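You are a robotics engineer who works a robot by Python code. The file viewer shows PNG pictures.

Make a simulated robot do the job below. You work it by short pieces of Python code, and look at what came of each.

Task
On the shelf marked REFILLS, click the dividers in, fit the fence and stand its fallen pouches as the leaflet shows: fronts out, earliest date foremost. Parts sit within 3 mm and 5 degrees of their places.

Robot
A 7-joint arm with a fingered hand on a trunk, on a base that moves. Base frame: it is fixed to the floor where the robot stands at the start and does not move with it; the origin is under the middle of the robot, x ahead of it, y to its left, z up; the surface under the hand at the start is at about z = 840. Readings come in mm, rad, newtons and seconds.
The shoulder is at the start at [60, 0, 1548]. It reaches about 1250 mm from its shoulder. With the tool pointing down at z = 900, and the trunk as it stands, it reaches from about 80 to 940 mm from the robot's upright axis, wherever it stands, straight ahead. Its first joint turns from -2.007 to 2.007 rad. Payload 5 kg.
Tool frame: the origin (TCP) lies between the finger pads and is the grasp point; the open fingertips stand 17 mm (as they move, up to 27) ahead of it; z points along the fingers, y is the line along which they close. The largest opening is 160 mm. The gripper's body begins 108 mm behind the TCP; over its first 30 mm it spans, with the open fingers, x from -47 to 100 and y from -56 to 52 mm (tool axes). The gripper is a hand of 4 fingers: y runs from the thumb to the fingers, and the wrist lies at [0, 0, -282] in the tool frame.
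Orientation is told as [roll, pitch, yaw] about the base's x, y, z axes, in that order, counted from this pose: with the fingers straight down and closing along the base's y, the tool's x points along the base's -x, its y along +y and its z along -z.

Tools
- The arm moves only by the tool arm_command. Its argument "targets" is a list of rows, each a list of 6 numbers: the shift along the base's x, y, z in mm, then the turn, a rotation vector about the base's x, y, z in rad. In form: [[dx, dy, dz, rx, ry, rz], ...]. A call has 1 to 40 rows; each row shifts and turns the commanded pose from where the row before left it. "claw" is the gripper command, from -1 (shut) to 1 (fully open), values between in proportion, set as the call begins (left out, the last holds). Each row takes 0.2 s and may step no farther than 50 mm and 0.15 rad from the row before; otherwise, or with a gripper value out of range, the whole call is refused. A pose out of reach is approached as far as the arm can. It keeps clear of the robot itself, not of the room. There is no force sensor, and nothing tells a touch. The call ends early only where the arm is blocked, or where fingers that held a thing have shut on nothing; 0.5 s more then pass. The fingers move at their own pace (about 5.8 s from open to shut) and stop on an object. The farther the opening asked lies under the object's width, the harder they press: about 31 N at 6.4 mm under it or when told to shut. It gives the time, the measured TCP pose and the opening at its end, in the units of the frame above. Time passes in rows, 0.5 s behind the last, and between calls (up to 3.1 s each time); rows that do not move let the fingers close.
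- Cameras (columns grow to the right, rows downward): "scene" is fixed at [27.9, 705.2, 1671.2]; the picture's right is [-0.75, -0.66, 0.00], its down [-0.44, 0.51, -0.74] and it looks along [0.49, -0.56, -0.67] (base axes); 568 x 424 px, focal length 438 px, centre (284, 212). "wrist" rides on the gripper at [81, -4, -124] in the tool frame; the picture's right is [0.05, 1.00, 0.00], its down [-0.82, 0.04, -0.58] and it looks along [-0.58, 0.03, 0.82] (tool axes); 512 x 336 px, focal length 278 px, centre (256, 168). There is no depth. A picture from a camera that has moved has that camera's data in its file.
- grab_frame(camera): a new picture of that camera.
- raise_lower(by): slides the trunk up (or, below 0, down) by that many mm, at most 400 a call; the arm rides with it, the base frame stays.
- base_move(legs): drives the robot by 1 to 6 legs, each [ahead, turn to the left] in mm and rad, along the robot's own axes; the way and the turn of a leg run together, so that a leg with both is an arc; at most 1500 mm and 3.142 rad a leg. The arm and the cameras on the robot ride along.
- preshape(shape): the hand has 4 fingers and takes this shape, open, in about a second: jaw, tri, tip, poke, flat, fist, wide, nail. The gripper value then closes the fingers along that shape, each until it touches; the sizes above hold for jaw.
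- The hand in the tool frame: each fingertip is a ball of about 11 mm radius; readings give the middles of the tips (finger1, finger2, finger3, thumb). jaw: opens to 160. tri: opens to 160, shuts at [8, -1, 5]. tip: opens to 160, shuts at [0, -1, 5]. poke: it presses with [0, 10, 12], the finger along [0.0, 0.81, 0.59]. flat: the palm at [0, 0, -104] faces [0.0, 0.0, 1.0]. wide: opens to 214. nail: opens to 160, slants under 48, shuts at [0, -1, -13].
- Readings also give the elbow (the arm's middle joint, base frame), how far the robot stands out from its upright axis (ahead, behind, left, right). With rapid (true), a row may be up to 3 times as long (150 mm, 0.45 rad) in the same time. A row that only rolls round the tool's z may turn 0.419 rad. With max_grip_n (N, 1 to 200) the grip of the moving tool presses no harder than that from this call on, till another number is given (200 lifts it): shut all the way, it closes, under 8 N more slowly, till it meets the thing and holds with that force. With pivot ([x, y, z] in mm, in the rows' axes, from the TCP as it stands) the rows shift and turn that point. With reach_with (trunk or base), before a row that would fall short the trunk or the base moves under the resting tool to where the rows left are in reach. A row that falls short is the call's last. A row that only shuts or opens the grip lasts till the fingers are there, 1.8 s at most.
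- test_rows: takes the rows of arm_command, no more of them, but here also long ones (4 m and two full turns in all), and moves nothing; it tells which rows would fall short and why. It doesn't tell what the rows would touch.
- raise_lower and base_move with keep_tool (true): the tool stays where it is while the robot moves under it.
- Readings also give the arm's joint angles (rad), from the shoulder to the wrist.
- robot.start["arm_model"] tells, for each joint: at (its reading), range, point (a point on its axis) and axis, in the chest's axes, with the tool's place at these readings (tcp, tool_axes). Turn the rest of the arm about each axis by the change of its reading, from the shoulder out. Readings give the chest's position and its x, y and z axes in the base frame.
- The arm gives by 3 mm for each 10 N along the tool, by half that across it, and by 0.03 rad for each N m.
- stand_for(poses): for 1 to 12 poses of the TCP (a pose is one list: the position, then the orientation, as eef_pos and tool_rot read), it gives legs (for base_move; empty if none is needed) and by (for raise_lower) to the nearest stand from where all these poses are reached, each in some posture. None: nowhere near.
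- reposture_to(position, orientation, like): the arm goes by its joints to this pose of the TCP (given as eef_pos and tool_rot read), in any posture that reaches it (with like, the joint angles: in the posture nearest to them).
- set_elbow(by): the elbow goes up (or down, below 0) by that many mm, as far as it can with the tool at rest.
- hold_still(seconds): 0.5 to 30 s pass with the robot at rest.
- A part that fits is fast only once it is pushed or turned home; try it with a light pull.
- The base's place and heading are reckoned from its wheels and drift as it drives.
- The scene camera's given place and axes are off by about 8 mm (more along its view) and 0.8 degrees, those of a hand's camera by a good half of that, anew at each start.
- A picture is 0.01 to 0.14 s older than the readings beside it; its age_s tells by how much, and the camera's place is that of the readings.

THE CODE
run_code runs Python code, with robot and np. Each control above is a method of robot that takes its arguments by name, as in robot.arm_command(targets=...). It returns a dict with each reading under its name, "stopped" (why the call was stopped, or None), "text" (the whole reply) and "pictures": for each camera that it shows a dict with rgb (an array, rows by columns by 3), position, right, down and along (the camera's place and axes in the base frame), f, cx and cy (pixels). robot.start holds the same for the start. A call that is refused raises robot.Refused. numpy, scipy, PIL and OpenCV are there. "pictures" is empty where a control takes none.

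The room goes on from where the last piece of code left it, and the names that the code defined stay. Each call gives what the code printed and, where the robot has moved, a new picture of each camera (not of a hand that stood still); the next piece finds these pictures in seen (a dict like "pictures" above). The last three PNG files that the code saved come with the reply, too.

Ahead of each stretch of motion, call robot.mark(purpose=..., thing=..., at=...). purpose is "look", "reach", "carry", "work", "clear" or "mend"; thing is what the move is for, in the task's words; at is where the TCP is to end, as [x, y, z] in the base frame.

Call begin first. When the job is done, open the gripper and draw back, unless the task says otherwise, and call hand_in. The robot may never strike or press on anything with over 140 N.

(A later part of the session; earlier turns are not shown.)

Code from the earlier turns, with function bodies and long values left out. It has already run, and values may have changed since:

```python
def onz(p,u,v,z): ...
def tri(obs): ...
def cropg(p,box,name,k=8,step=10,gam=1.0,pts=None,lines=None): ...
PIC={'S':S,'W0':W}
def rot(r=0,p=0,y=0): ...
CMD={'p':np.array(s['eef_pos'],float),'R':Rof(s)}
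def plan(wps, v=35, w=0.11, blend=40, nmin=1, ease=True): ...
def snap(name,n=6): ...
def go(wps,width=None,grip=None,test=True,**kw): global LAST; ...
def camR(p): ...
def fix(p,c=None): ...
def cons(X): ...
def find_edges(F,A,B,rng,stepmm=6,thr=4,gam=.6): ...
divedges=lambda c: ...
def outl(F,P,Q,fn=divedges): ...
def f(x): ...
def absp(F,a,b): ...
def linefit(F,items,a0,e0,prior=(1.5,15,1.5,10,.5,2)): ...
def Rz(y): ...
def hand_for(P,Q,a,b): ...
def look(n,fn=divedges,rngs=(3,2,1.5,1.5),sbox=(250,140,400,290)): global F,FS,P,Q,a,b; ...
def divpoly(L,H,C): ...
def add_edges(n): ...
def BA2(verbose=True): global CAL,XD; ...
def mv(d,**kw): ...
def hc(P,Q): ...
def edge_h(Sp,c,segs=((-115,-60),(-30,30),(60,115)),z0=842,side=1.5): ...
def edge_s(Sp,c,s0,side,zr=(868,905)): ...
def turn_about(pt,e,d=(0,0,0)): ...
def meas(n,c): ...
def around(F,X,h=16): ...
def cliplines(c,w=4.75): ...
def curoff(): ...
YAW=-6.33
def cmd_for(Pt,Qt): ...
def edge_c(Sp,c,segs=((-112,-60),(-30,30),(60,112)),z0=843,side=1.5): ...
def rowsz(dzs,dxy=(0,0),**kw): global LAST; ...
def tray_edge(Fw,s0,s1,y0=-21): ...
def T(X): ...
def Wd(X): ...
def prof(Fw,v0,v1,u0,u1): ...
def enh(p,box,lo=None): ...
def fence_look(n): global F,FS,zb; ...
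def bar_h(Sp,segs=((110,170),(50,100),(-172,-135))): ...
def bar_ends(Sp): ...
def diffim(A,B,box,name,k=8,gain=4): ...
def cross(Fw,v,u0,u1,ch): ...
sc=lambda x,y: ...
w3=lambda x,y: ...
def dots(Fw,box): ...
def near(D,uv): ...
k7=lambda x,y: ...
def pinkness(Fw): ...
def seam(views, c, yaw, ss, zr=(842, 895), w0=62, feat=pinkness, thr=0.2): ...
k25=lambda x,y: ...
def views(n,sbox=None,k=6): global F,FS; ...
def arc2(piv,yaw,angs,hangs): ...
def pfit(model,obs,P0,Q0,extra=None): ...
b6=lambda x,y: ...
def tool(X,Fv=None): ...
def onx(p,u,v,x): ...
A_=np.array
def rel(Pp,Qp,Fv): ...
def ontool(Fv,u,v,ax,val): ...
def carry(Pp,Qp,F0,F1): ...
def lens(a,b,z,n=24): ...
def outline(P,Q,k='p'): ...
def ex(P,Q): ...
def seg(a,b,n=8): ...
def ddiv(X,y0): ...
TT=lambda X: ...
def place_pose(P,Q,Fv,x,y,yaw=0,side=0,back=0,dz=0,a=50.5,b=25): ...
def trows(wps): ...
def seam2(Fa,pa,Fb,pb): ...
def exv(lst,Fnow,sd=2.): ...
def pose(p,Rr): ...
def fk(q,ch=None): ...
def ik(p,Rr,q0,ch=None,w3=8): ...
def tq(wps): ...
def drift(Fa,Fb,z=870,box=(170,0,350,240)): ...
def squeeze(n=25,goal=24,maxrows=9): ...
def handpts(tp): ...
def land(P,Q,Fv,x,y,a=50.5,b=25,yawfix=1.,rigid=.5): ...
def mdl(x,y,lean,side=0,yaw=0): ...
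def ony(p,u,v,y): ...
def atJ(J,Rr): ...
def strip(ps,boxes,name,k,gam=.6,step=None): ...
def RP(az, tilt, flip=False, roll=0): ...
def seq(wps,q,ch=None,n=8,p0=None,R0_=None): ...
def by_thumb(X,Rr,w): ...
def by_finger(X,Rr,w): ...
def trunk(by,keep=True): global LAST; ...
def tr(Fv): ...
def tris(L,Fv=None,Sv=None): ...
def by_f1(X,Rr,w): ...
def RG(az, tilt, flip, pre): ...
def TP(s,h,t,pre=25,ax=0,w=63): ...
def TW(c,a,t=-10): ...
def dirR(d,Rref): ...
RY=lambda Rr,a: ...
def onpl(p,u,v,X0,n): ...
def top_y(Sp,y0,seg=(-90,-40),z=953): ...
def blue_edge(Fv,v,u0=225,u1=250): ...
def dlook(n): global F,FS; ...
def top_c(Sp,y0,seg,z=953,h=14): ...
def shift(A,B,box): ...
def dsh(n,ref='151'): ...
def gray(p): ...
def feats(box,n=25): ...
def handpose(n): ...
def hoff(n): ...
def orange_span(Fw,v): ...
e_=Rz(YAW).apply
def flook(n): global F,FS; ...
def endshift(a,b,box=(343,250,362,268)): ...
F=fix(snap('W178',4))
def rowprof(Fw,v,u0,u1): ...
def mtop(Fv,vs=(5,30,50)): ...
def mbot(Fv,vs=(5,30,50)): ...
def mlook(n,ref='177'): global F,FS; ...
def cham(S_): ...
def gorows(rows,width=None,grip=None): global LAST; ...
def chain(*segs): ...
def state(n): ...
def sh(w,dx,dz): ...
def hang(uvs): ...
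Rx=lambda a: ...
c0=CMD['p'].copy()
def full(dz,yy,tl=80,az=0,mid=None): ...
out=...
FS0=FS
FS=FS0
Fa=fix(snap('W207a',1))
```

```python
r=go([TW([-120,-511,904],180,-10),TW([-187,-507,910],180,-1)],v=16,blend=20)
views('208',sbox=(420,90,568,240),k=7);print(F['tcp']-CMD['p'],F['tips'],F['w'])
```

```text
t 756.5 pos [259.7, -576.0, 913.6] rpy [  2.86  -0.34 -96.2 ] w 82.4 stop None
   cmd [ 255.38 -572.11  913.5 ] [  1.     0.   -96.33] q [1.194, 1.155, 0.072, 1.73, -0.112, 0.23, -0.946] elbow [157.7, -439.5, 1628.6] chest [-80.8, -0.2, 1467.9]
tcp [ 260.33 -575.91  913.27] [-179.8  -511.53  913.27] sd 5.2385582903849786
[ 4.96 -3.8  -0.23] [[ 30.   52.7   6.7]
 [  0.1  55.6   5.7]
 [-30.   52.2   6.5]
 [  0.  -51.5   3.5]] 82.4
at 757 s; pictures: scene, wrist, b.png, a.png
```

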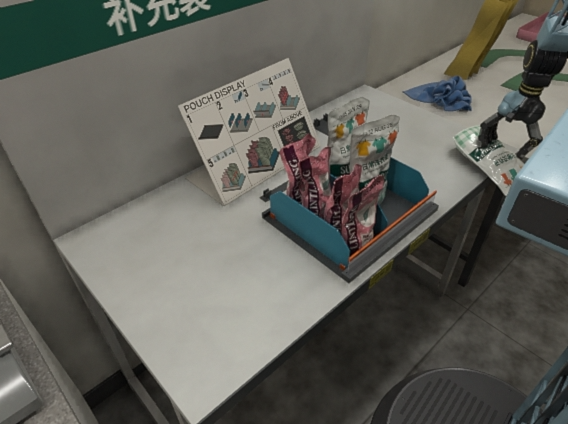

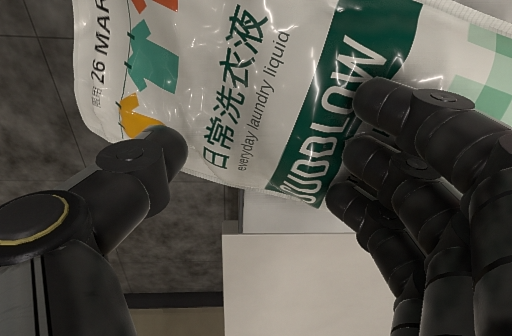

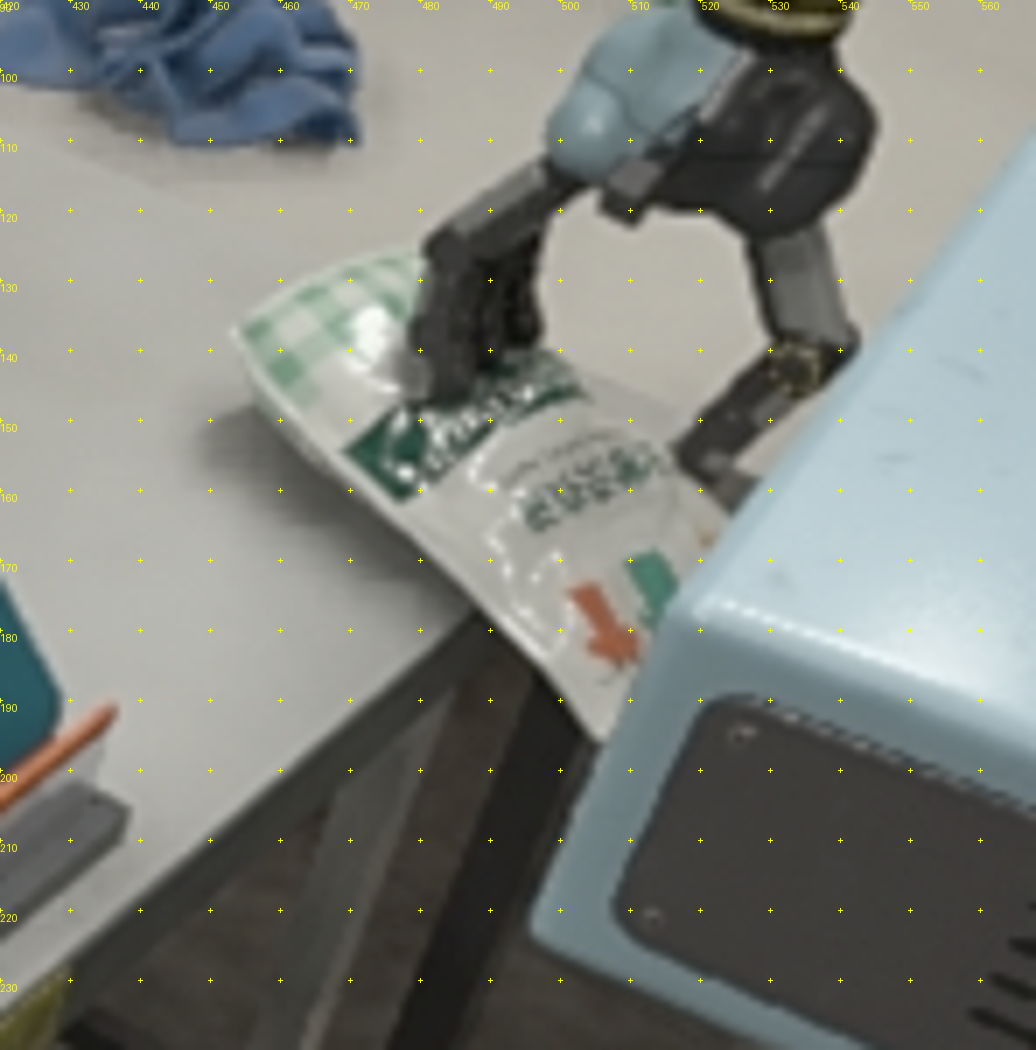

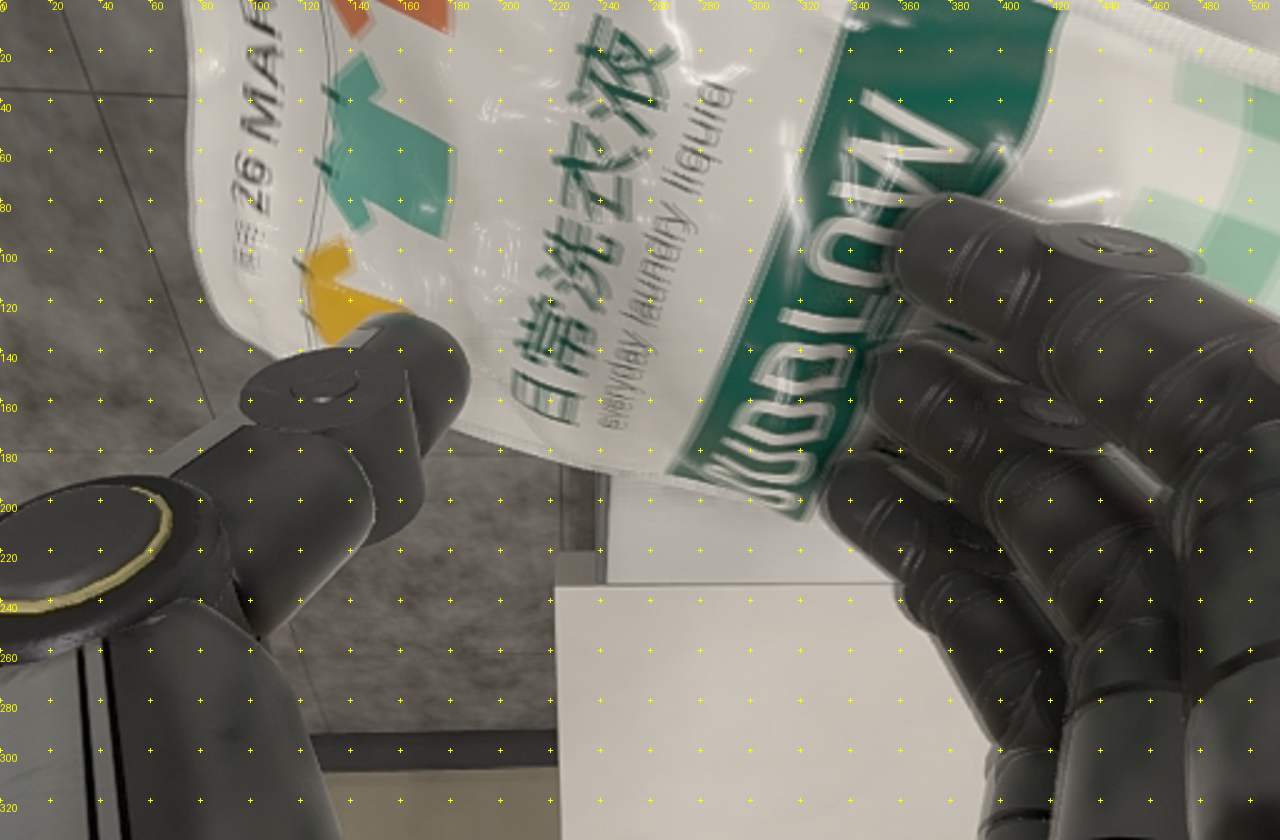

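```python
c0=CMD['p'].copy()
r=go([(c0+e_([7,0,10]),None),(c0+e_([8,0,33]),None)],v=8,blend=5)
_=snap('tmp',3)
views('209',sbox=(420,90,568,240),k=7);print(F['tcp']-CMD['p'],F['tips'],F['w'])
```

```text
t 758.7 pos [262.9, -575.9, 944.1] rpy [  1.2   -0.11 -96.2 ] w 79.3 stop None
   cmd [ 263.33 -572.99  946.5 ] [  1.     0.   -96.33] q [1.166, 1.103, 0.054, 1.749, -0.11, 0.281, -0.925] elbow [167.8, -426.6, 1655.9] chest [-80.2, -0.9, 1466.9]
tcp [ 263.12 -576.43  944.06] [-176.97 -511.74  944.06] sd 1.3262270318629201
[-0.21 -3.44 -2.44] [[ 30.   51.9   5.9]
 [  0.3  49.3   6. ]
 [-29.7  50.4   7. ]
 [  0.  -51.5   3.5]] 79.3
at 759 s; pictures: scene, wrist, b.png, a.png
```

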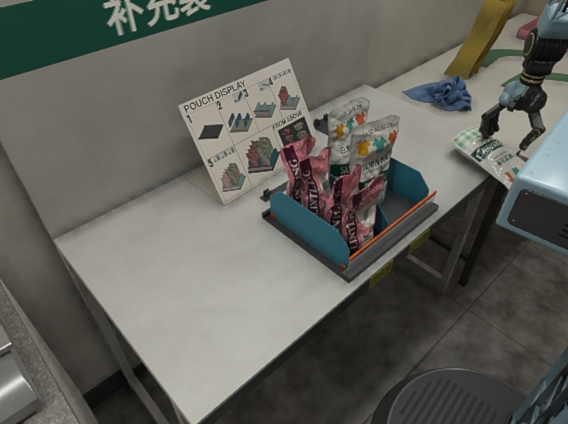

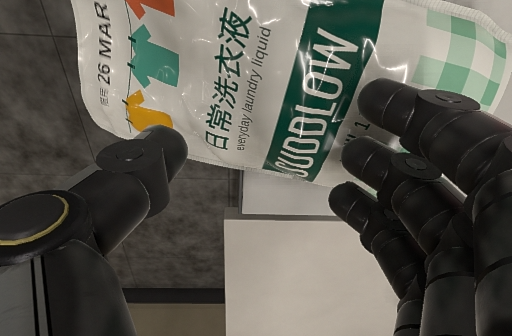

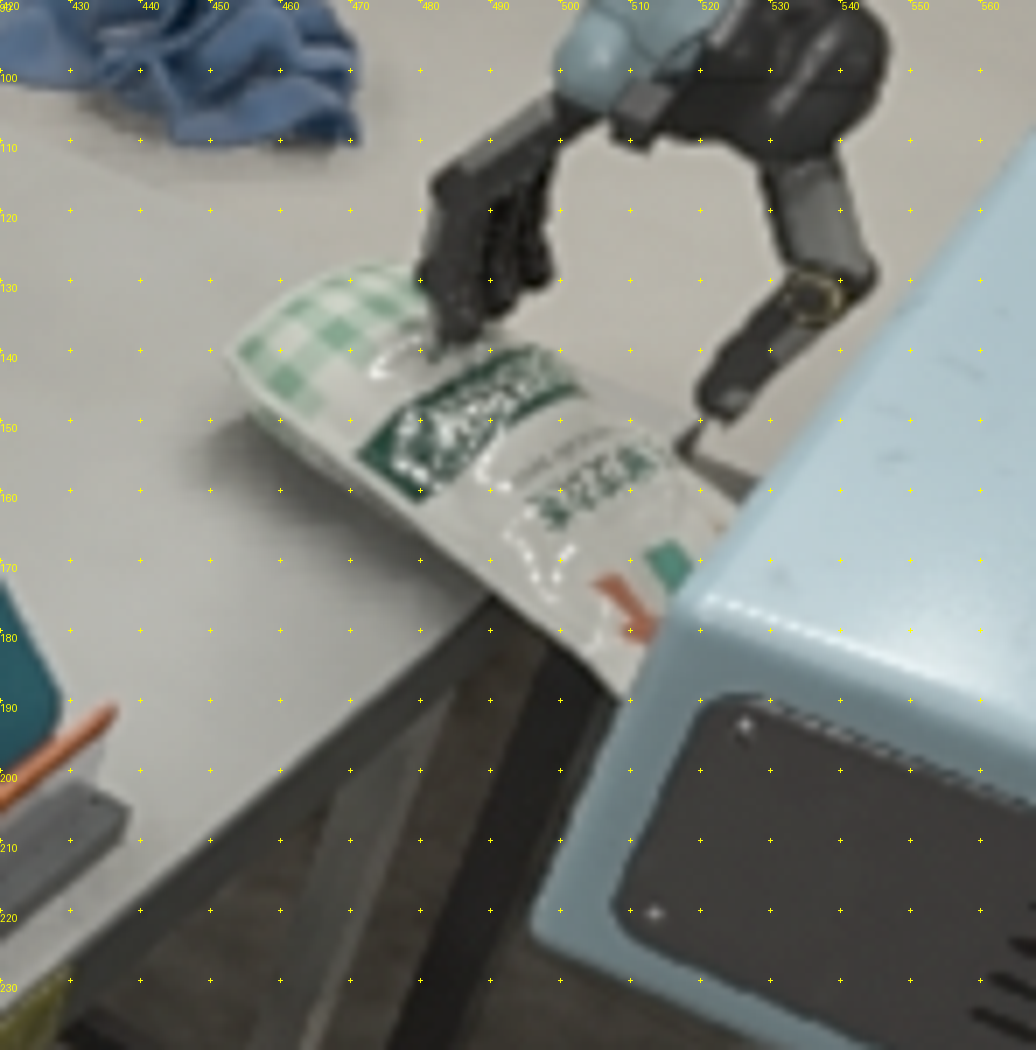

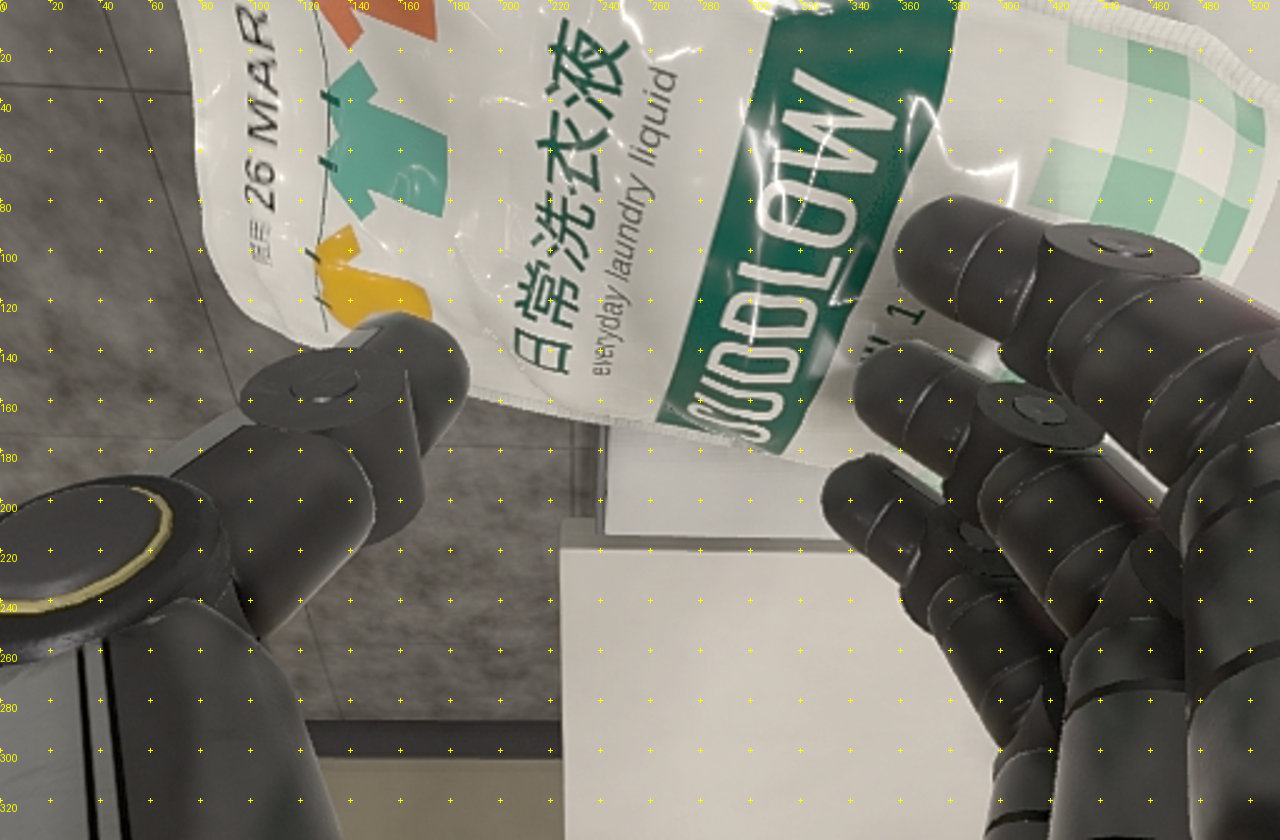

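```python
o=tris([('gbl',(177,87),(516,167.3)),('gbr',(178.5,55),(512,169.8)),('redbl',(175,17),(507.7,172.3)),('ye',(240,25),(499,163)),('W',(337,50),(479,155))])
print('edge',[T(onz(tr(F),*uv,840)).round(0) for uv in [(242.5,175),(242.5,213)]])
for z in (830,845): print(z,[T(onz(tr(F),*uv,z)).round(0) for uv in [(74,0),(78,50),(82,95),(100,128)]])
print('right seam',[T(onz(tr(F),*uv,z)).round(0) for uv,z in [((190,158),855),((262,172),868),((330,187),878)]],'left seam',[T(onz(tr(F),*uv,z)).round(0) for uv,z in [((415,0),893),((480,12),897)]],[T(onz(FS,*uv,z)).round(0) for uv,z in [((451.5,141),900),((478,163),885),((499,182),870)]])
def rest(yy,tl,dz=160,xp=-345):
    Rp=RP(YAW,tl)
    app=[(Wd([-265,yy,965]),RP(YAW,35)),(Wd([xp,yy,905]),RP(YAW,tl-8)),(Wd([xp+3,yy,846]),Rp),(Wd([-222,yy,857]),Rp)]
    arc=[(Wd([-210,yy,900]),RP(YAW,tl-13)),(Wd([-186,yy,944]),RP(YAW,52)),(Wd([-118,yy,1002]),RP(YAW,25)),(Wd([-40,yy,1060]),RP(YAW-10,-3))]
    car=[(Wd([-90,-330,1200]),Rz(-110)*RP(YAW,-6)),(Wd([-110,-80,1160]),RP(YAW,6,True)),(Wd([-95,-76,1016]),RP(YAW,6,True))]
    return app+arc+sh(car,0,-dz)
for tl in (80,77,74): print(tl,tq(rest(-508,tl)))
```

```text
gbl [ 205.2 -561.7  865.5] T [-236.2 -503.5  865.5] [array([-1. ,  0.6]), array([-0.3,  0. ])] tool [  6.9 -61.3  77.2]
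gbr [ 210.4 -540.7  865.6] T [-233.3 -482.   865.6] [array([-1.8,  0.9]), array([-0.5,  0. ])] tool [ 28.4 -58.3  77.1]
redbl [ 214.5 -518.   867.4] T [-231.8 -459.1  867.4] [array([-0.3,  0.2]), array([-0.1, -0. ])] tool [ 51.3 -56.6  75.3]
ye [ 250.9 -523.2  882.9] T [-195.  -460.2  882.9] [array([-5.5,  1.7]), array([-1.2, -0.3])] tool [ 50.  -19.5  60.6]
W [ 314.3 -541.8  873.1] T [-130.  -471.6  873.1] [array([ 0., -0.]), array([ 0., -0.])] tool [38.3 45.2 71.8]
edge [array([-187., -597.,  840.]), array([-186., -649.,  840.])]
830 [array([-308., -457.,  830.]), array([-316., -490.,  830.]), array([-323., -526.,  830.]), array([-317., -556.,  830.])]
845 [array([-301., -455.,  845.]), array([-307., -486.,  845.]), array([-315., -520.,  845.]), array([-308., -548.,  845.])]
right seam [array([-233., -569.,  855.]), array([-171., -573.,  868.]), array([-113., -579.,  878.])] left seam [array([-101., -441.,  893.]), array([ -66., -445.,  897.])] [array([ -45., -439.,  900.]), array([-155., -413.,  885.]), array([-238., -393.,  870.])]
80 ok
77 ok
74 ok
at 759 s; pictures: scene, wrist
```

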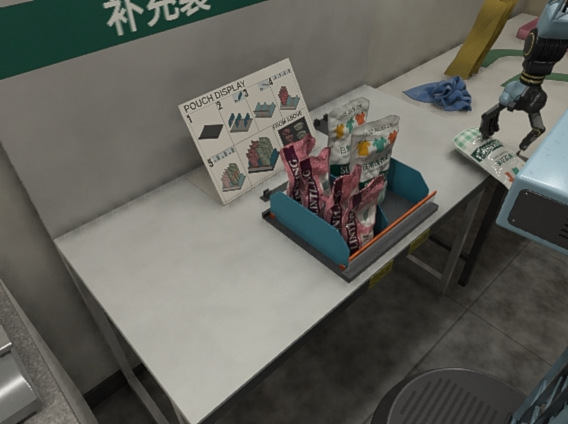

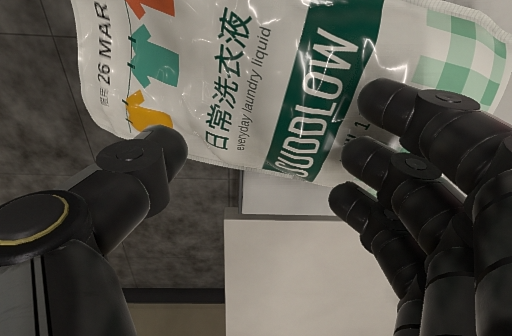

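```python
az=-7;tl=81
Rp=RP(YAW+az,tl);O3=A_([0.5,3.4,2.5])
def yl(x): return -495+np.tan(np.radians(az))*(x+224)
app=[(Wd([-268,-497,962])+O3,RP(YAW-3,35)),(Wd([-348,yl(-348),900])+O3,RP(YAW+az,tl-8)),(Wd([-344,yl(-344),836])+O3,Rp),(Wd([-312,yl(-312),835])+O3,Rp)]
t_=tq(app+[(Wd([-222,-495,850])+O3,Rp)]);print(t_)
if t_=='ok':
    robot.mark(purpose='reach',thing='white pouch 26 MAR 28',at=[float(round(x)) for x in Wd([-224,-495,850])])
    r=go(app,width=92,v=24,w=.13,blend=15)
    views('210',sbox=(420,90,568,240),k=7);print(F['tcp']-CMD['p'],F['tips'],F['w'])
```

```text
row 2, 3, 4 (row 2: joint 6, 7 at its end (1 is at the shoulder); short by 8.0 mm and 0.052
at 759 s; pictures: scene, wrist
```

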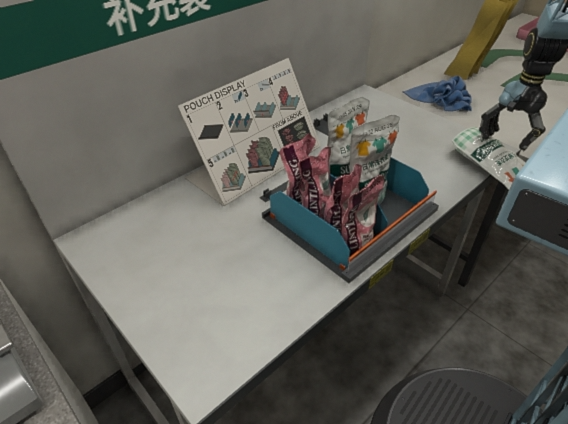

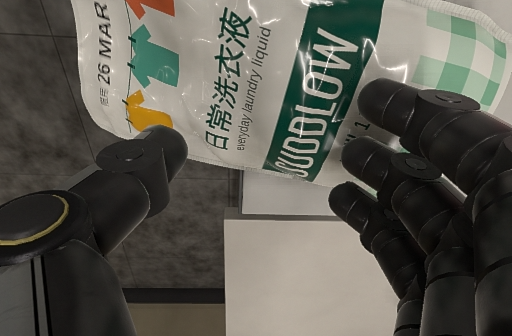

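```python
def mkapp(az,tl,mid):
    Rp=RP(YAW+az,tl);yl=lambda x:-495+np.tan(np.radians(az))*(x+224)
    return mid+[(Wd([-348,yl(-348),895])+O3,RP(YAW+az,tl-10)),(Wd([-344,yl(-344),836])+O3,Rp),(Wd([-312,yl(-312),835])+O3,Rp)],[(Wd([-222,-495,850])+O3,Rp)]
def after(az,tl,dz=160):
    arc=[(Wd([-214,-496,895]),RP(YAW+az,tl-13)),(Wd([-190,-499,940]),RP(YAW+az,52)),(Wd([-120,-508,1002]),RP(YAW+az,25)),(Wd([-40,-515,1060]),RP(YAW-15,-3))]
    car=[(Wd([-90,-330,1200]),Rz(-110)*RP(YAW,-6)),(Wd([-110,-80,1160]),RP(YAW,6,True)),(Wd([-95,-76,1016]),RP(YAW,6,True))]
    return arc+sh(car,0,-dz)
mids={'plain':[(Wd([-268,-497,962])+O3,RP(YAW-3,35))],'out':[(Wd([-215,-505,965])+O3,dirR([.05,-.3,-.95],CMD['R'])),(Wd([-280,-497,962])+O3,dirR([.55,-.25,-.8],CMD['R']))]}
for mn,mid in mids.items():
    for az,tl in ((-7,81),(-7,76),(-4,80),(-4,76),(0,80)):
        a,b=mkapp(az,tl,mid);rows,_,_=plan(a+b,v=24,w=.13,blend=15)
        print(mn,az,tl,len(rows),robot.test_rows(targets=rows[:40])['text'][:60].split('\n')[0],'|',tq(a+b+after(az,tl)))
```

```text
plain -7 81 19 would fall short: row 11, 12 (row 11: joint 6, 7 at its end  | row 3, 4 (row 3: joint 6, 7 at its end (1 is at the shoulder); short by 58.0 mm and 0.175 ra
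plain -7 76 19 would fall short: row 13 (row 13: the arm would meet the rob | row 10, 11, 12 (row 10: joint 7 at its end (1 is at the shoulder); short by 24.0 mm and 0.20
plain -4 80 19 would fall short: row 12 (row 12: joint 6, 7 at its end (1 i | row 10, 11, 12 (row 10: joint 7 at its end (1 is at the shoulder); short by 26.0 mm and 0.22
plain -4 76 19 would fall short: row 13 (row 13: the arm would meet the rob | row 10, 11, 12 (row 10: joint 7 at its end (1 is at the shoulder); short by 23.0 mm and 0.20
plain 0 80 19 would fall short: row 13 (row 13: the arm would meet the rob | row 10, 11, 12 (row 10: joint 7 at its end (1 is at the shoulder); short by 23.0 mm and 0.20
out -7 81 21 every row is in reach | row 11, 12, 13 (row 11: joint 7 at its end (1 is at the shoulder); short by 25.0 mm and 0.22
out -7 76 20 every row is in reach | row 11, 12, 13 (row 11: joint 7 at its end (1 is at the shoulder); short by 24.0 mm and 0.20
out -4 80 21 every row is in reach | row 11, 12, 13 (row 11: joint 7 at its end (1 is at the shoulder); short by 24.0 mm and 0.22
out -4 76 20 every row is in reach | row 11, 12, 13 (row 11: joint 7 at its end (1 is at the shoulder); short by 27.0 mm and 0.22
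out 0 80 21 every row is in reach | row 11, 12, 13 (row 11: joint 7 at its end (1 is at the shoulder); short by 24.0 mm and 0.22
at 759 s; pictures: scene, wrist
```

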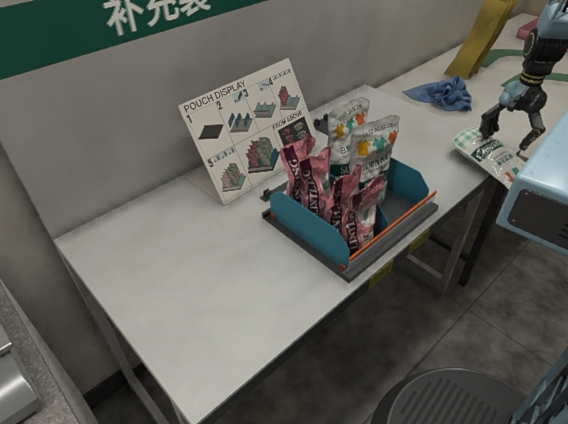

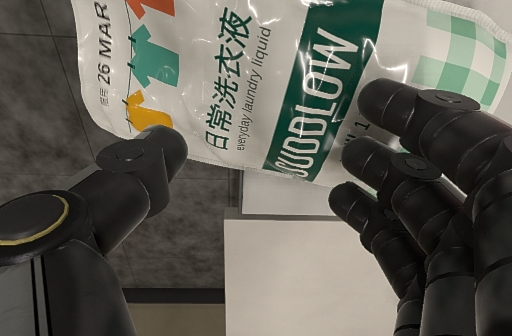

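```python
az,tl=-7,81
a,b=mkapp(az,tl,mids['out'])
arc0=[(Wd([-214,-496,895]),RP(YAW+az,tl-13)),(Wd([-190,-499,940]),RP(YAW+az,52)),(Wd([-120,-508,1002]),RP(YAW+az,25))]
for s_ in (1,-1):
  for tf in (6,14,22):
    arc=arc0+[(Wd([-40,-515,1060]),RP(YAW-7+8*s_,-3))]
    car=[(Wd([-40,-515,1220]),RP(YAW-7+8*s_,-3)),(Wd([-90,-330,1200]),Rz(110*s_)*RP(YAW,-6)),(Wd([-110,-80,1160]),RP(YAW,tf,True)),(Wd([-95,-76,1016]),RP(YAW,tf,True))]
    print(s_,tf,tq(a+b+arc+sh(car,0,-160)))
```

```text
1 6 ok
1 14 ok
1 22 ok
-1 6 row 12, 13, 14 (row 12: joint 7 at its end (1 is at the shoulder); short by 24.0 mm and 0.20
-1 14 row 12, 13, 14 (row 12: joint 7 at its end (1 is at the shoulder); short by 24.0 mm and 0.20
-1 22 row 12, 13, 14 (row 12: joint 7 at its end (1 is at the shoulder); short by 24.0 mm and 0.20
at 759 s; pictures: scene, wrist
```

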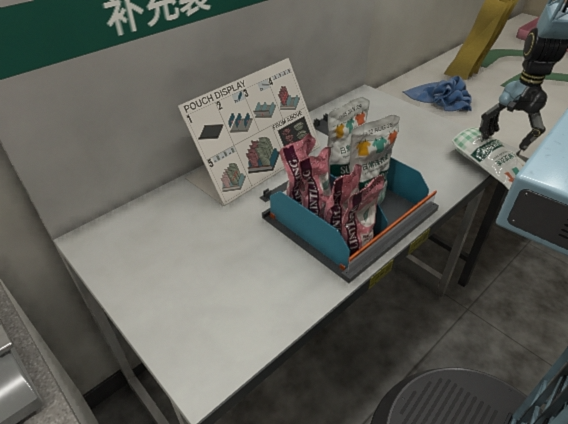

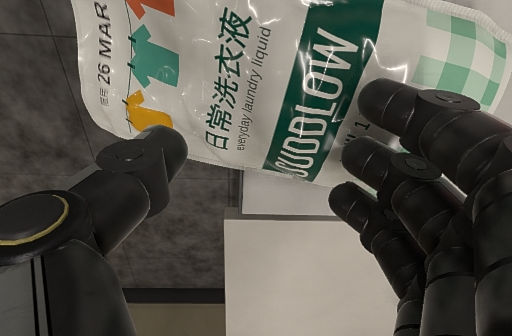

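```python
robot.mark(purpose='reach',thing='white pouch 26 MAR 28',at=[float(round(x)) for x in Wd([-224,-495,850])])
r=go(a,width=92,v=24,w=.13,blend=15)
views('210',sbox=(420,90,568,240),k=7);print(F['tcp']-CMD['p'],F['tips'],F['w'])
```

```text
t 763.1 pos [133.5, -533.6, 832.1] rpy [  81.07    0.06 -103.42] w 90.7 stop None
   cmd [ 132.45 -530.76  837.5 ] [  81.     -0.   -103.33] q [1.684, 1.751, -0.127, 1.497, -1.424, -1.557, -0.087] elbow [-81.2, -479.4, 1335.1] chest [-80.0, -1.0, 1466.9]
tcp [ 133.82 -531.17  832.44] [-310.47 -481.02  832.44] sd 3.4462271588245006
[ 1.37 -0.41 -5.06] [[ 30.1  56.4   6.6]
 [  0.2  55.3   6. ]
 [-29.5  56.3   6.2]
 [  0.7 -58.4   3.4]] 90.7
at 763 s; pictures: scene, wrist, b.png, a.png
```

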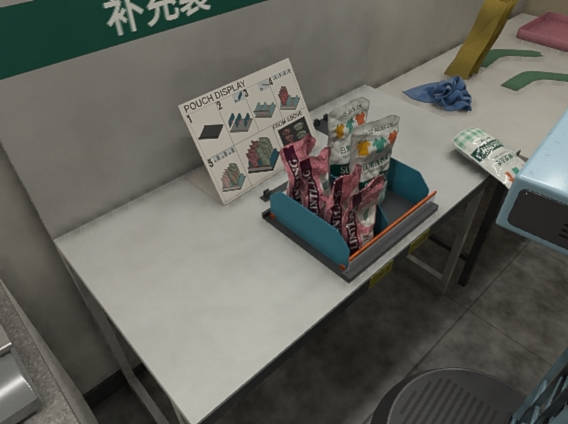

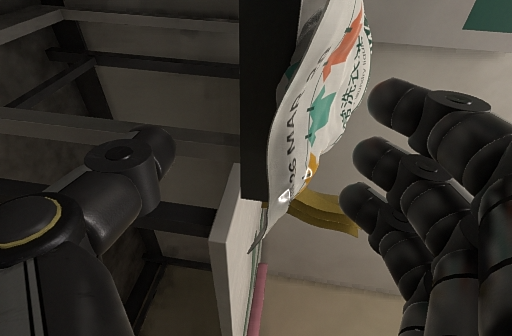

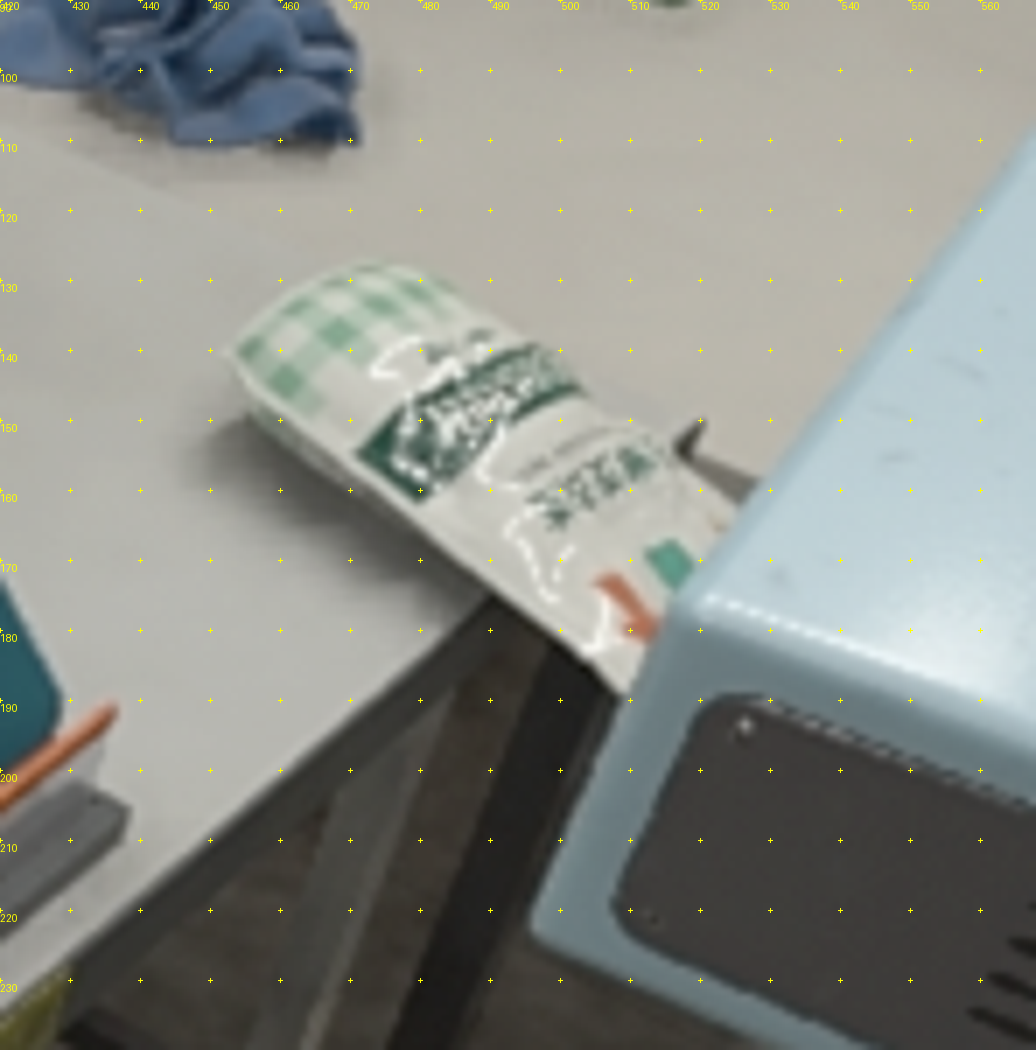

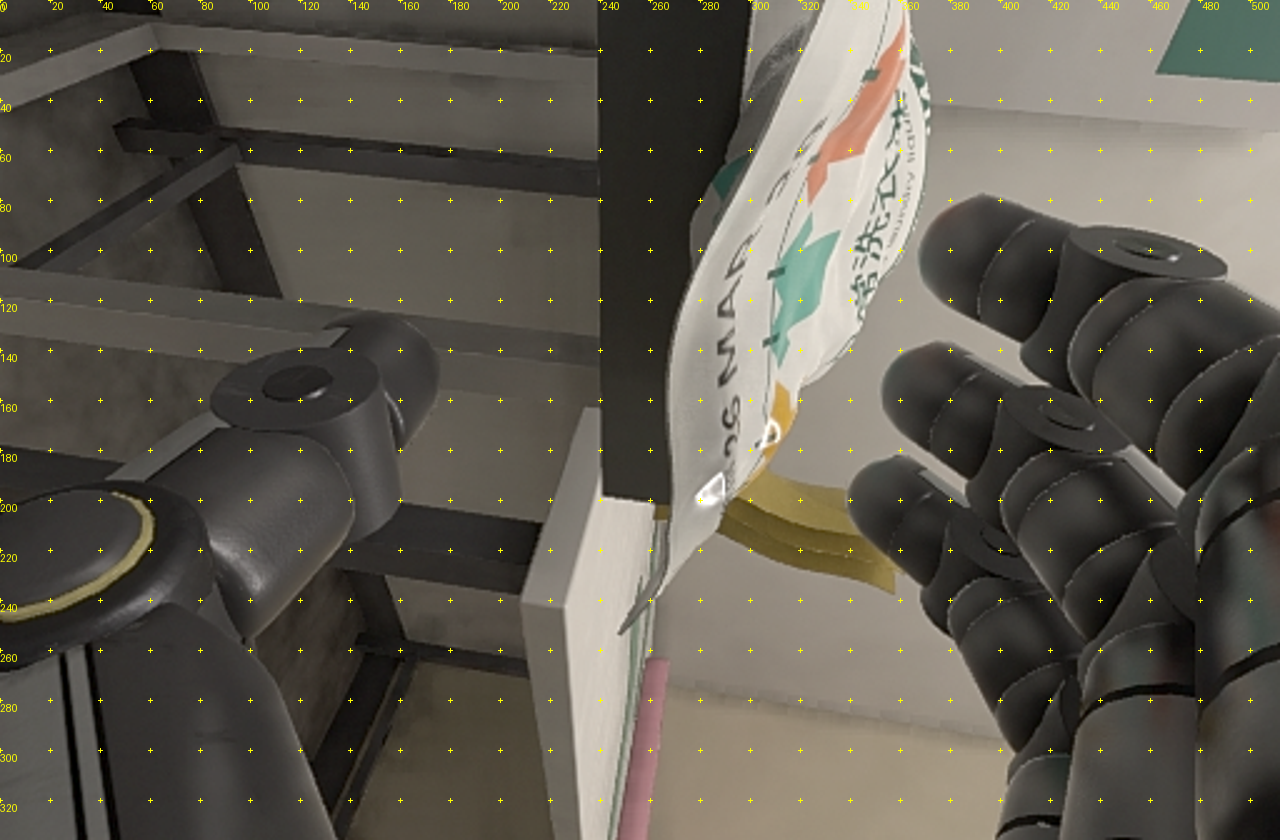

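```python
F9=fix(PIC['W209'])
for nm,a_,b_ in [('gpeg1',(132,39),(311,109)),('gpeg2',(131,66),(308,137)),('gbr',(178.5,55),(335.5,92)),('gbl',(177,87),(329,117)),('redbl',(175,17),(345,61)),('ypeg1',(125,103),(302,177)),('M',(105,56),(291,139))]:
    X,e=tri([(F9,*a_),(F,*b_)]);print(nm,T(X).round(1),e)
```

```text
gpeg1 [-264.8 -476.8  853.8] [array([ 0.4, -0.8]), array([0.2, 1. ])]
gpeg2 [-268.6 -494.5  854.8] [array([ 0.4, -0.6]), array([0.2, 0.8])]
gbr [-230.8 -481.   871.3] [array([ 0.6, -1.4]), array([0.2, 1.4])]
gbl [-233.2 -500.9  871.2] [array([ 1.6, -2.7]), array([0.7, 2.8])]
redbl [-230.5 -459.4  872.4] [array([ 0.5, -1.5]), array([0. , 1.5])]
ypeg1 [-277.7 -521.7  855.5] [array([ 1. , -1.1]), array([0.7, 1.5])]
M [-286.9 -488.2  845.4] [array([ 2.9, -4.5]), array([2.1, 6.4])]
at 763 s; pictures: none, as the robot has not moved
```

```python
c0=CMD['p'].copy()
r=go([(c0+e_([50,-7.5,11]),None),(c0+e_([91,-13,19.5]),None)],width=78,v=15,blend=10)
Fa=fix(snap('W211a',1));print(T(Fa['tcp']))
w=squeeze(200,goal=16,maxrows=3)
views('211',sbox=(420,90,568,240),k=7);print(F['tcp']-CMD['p'],F['tips'],F['w'])
```

```text
t 765.2 pos [219.2, -557.9, 854.1] rpy [  80.96   -0.06 -103.48] w 78.2 stop None
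   cmd [ 221.46 -553.71  857.  ] [  81.     -0.   -103.33] q [1.585, 1.7, -0.049, 1.527, -1.333, -1.48, -0.073] elbow [-28.0, -489.4, 1360.5] chest [-80.1, -0.9, 1466.9]
[-222.16 -497.37  854.43]
768.4 28.0 [ 26.   25.9  28.  -13.2]
769.1 22.6 [ 25.4  25.2  24.7 -12.3]
769.8 19.7 [ 23.7  24.2  23.6 -10.8]
tcp [ 221.32 -557.44  856.58] [-220.61 -497.48  856.58] sd 2.3718654918736677
[-0.15 -3.73 -0.42] [[ 29.7  23.7   6. ]
 [  1.3  24.2   5.8]
 [-30.   23.6   5.4]
 [ -0.1 -10.8   1.3]] 19.7
at 770 s; pictures: scene, wrist, b.png, a.png
```

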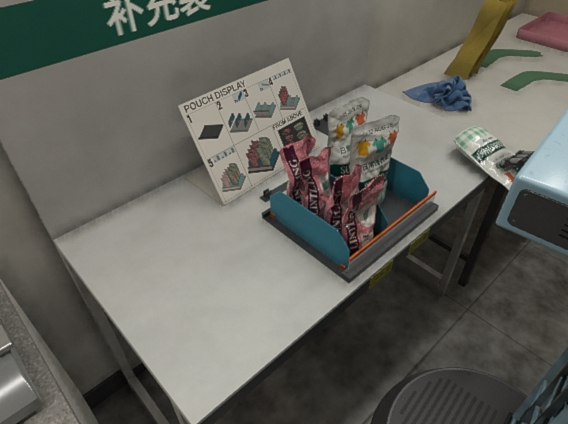

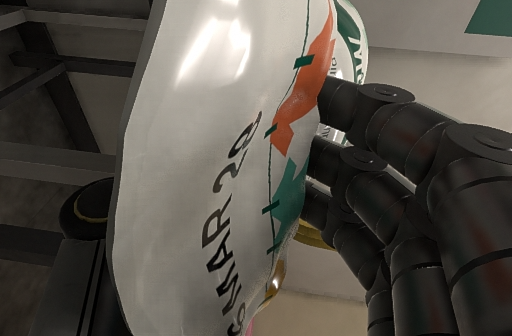

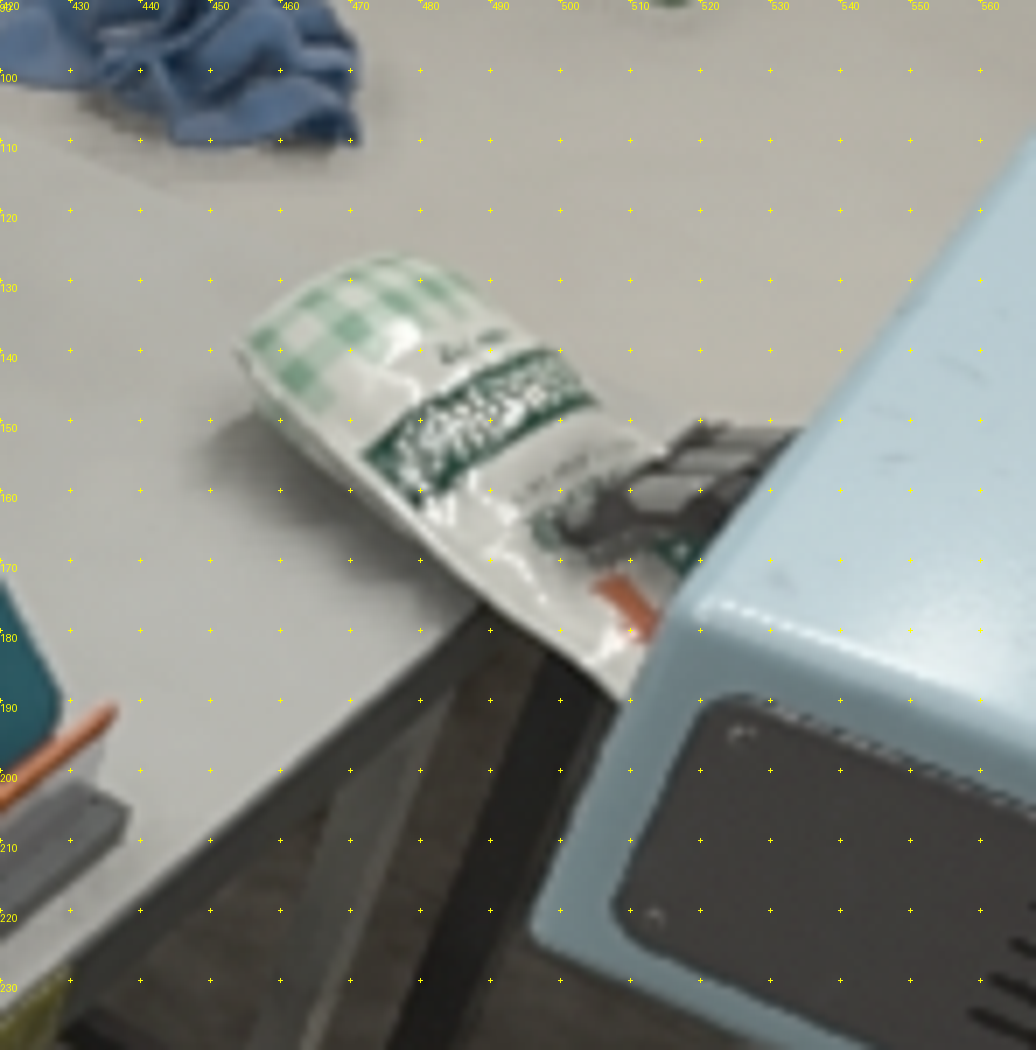

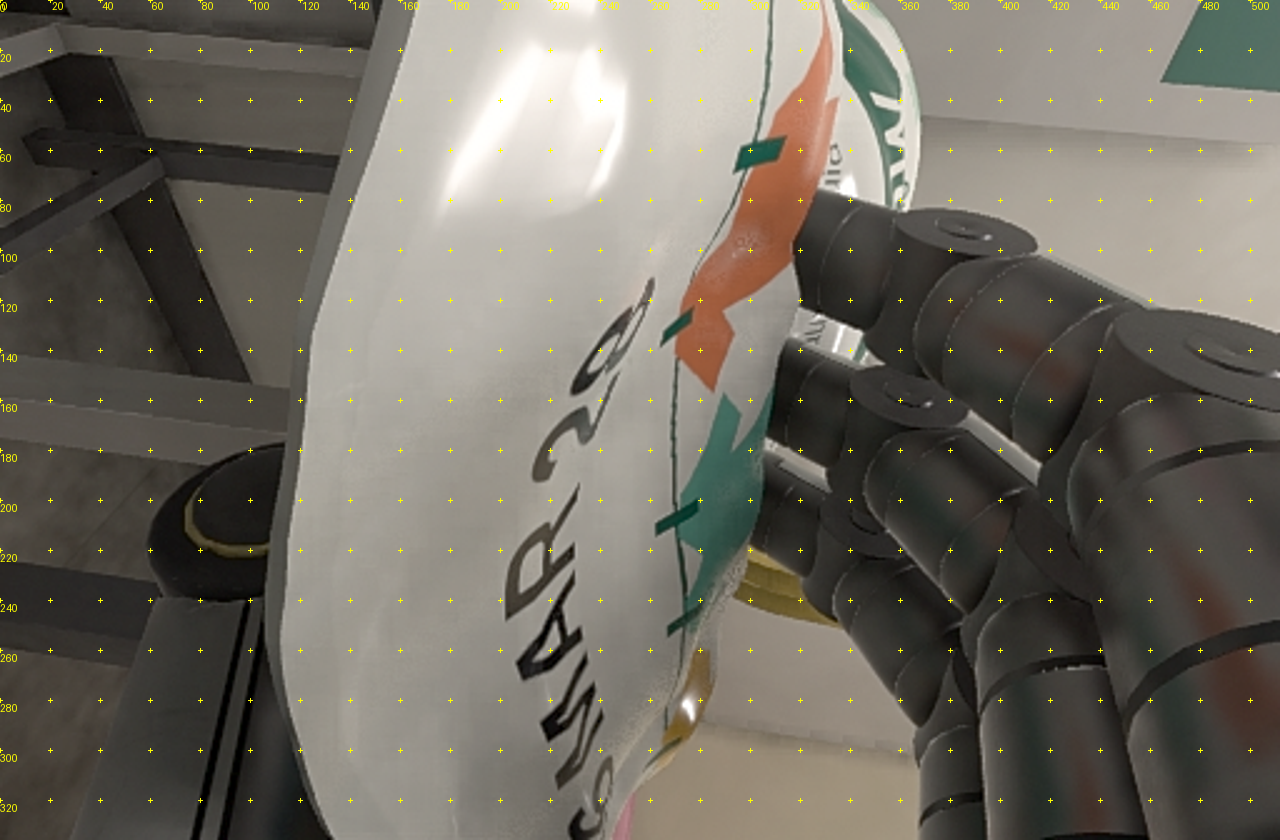

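```python
robot.mark(purpose='carry',thing='white pouch 26 MAR 28',at=[float(round(x)) for x in Wd([-93,-75,1016])])
arc=[(Wd([-213,-498,900])+O3,RP(YAW+az,68)),(Wd([-189,-501,944])+O3,RP(YAW+az,52)),(Wd([-121,-509,1002])+O3,RP(YAW+az,25)),(Wd([-50,-518,1022])+O3,RP(YAW+az,1)),(Wd([-42,-518,1040])+O3,RP(YAW+az+5,-4))]
def carry(s_): return [(Wd([-70,-400,1195]),Rz(80*s_)*RP(YAW,-6)),(Wd([-100,-250,1180]),Rz(165*s_)*RP(YAW,-6)),(Wd([-106,-77,1160])+O3,RP(YAW,6,True))]
t_=tq(arc+sh(carry(1)+[(Wd([-93,-76,1016]),RP(YAW,6,True))],0,-160));print(t_)
r=go(arc,v=24,w=.10,blend=20)
Fa=fix(snap('W212a',1));print(Fa['w'],Fa['tips'])
if Fa['w']>4:
    trunk(160,False)
views('212',sbox=(400,0,568,170),k=6.5);print(F['tcp']-CMD['p'],F['tips'],F['w'])
strip([Fa,F],(130,0,380,336),'a.png',3,gam=.7,step=20)
for s_ in (1,-1): print(s_,tq(carry(s_)+[(Wd([-93,-76,1016]),RP(YAW,6,True))]))
```

```text
ok
t 773.8 pos [396.8, -597.3, 1041.9] rpy [ -4.13  -0.11 -98.32] w 11.7 stop None
   cmd [ 397.08 -594.13 1042.5 ] [ -4.     0.   -98.33] q [0.503, 1.18, -0.679, 1.52, -2.292, -0.806, 1.784] elbow [383.3, -255.2, 1626.2] chest [-80.9, -1.3, 1467.9]
11.7 [[ 29.6  16.3   6.1]
 [  0.2  19.4   7.3]
 [-29.9  18.3   4.7]
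 [  0.3  -8.8   0.9]]
trunk moved; tcp change [  0.9  -1.1 157.1] None
t 776.8 pos [397.7, -598.4, 1199.0] rpy [ -4.13  -0.11 -98.32] w 9.5 stop None
   cmd [ 397.08 -594.13 1202.5 ] [ -4.     0.   -98.33] q [0.51, 1.178, -0.668, 1.52, -2.302, -0.799, 1.791] elbow [378.7, -254.3, 1788.3] chest [-81.2, -1.5, 1627.7]
tcp [ 397.73 -596.57 1199.79] [ -40.96 -516.92 1199.79] sd 2.4488538616746105
[ 0.65 -2.44 -2.71] [[ 30.   15.2   5.2]
 [ -0.6  19.5   8.3]
 [-29.8  18.3   5.5]
 [  0.7  -7.2   1.2]] 9.5
1 ok
-1 row 2, 3, 4 (row 2: joint 7 at its end (1 is at the shoulder); short by 122.0 mm and 1.204 r
at 777 s; pictures: scene, wrist, b.png, a.png
```

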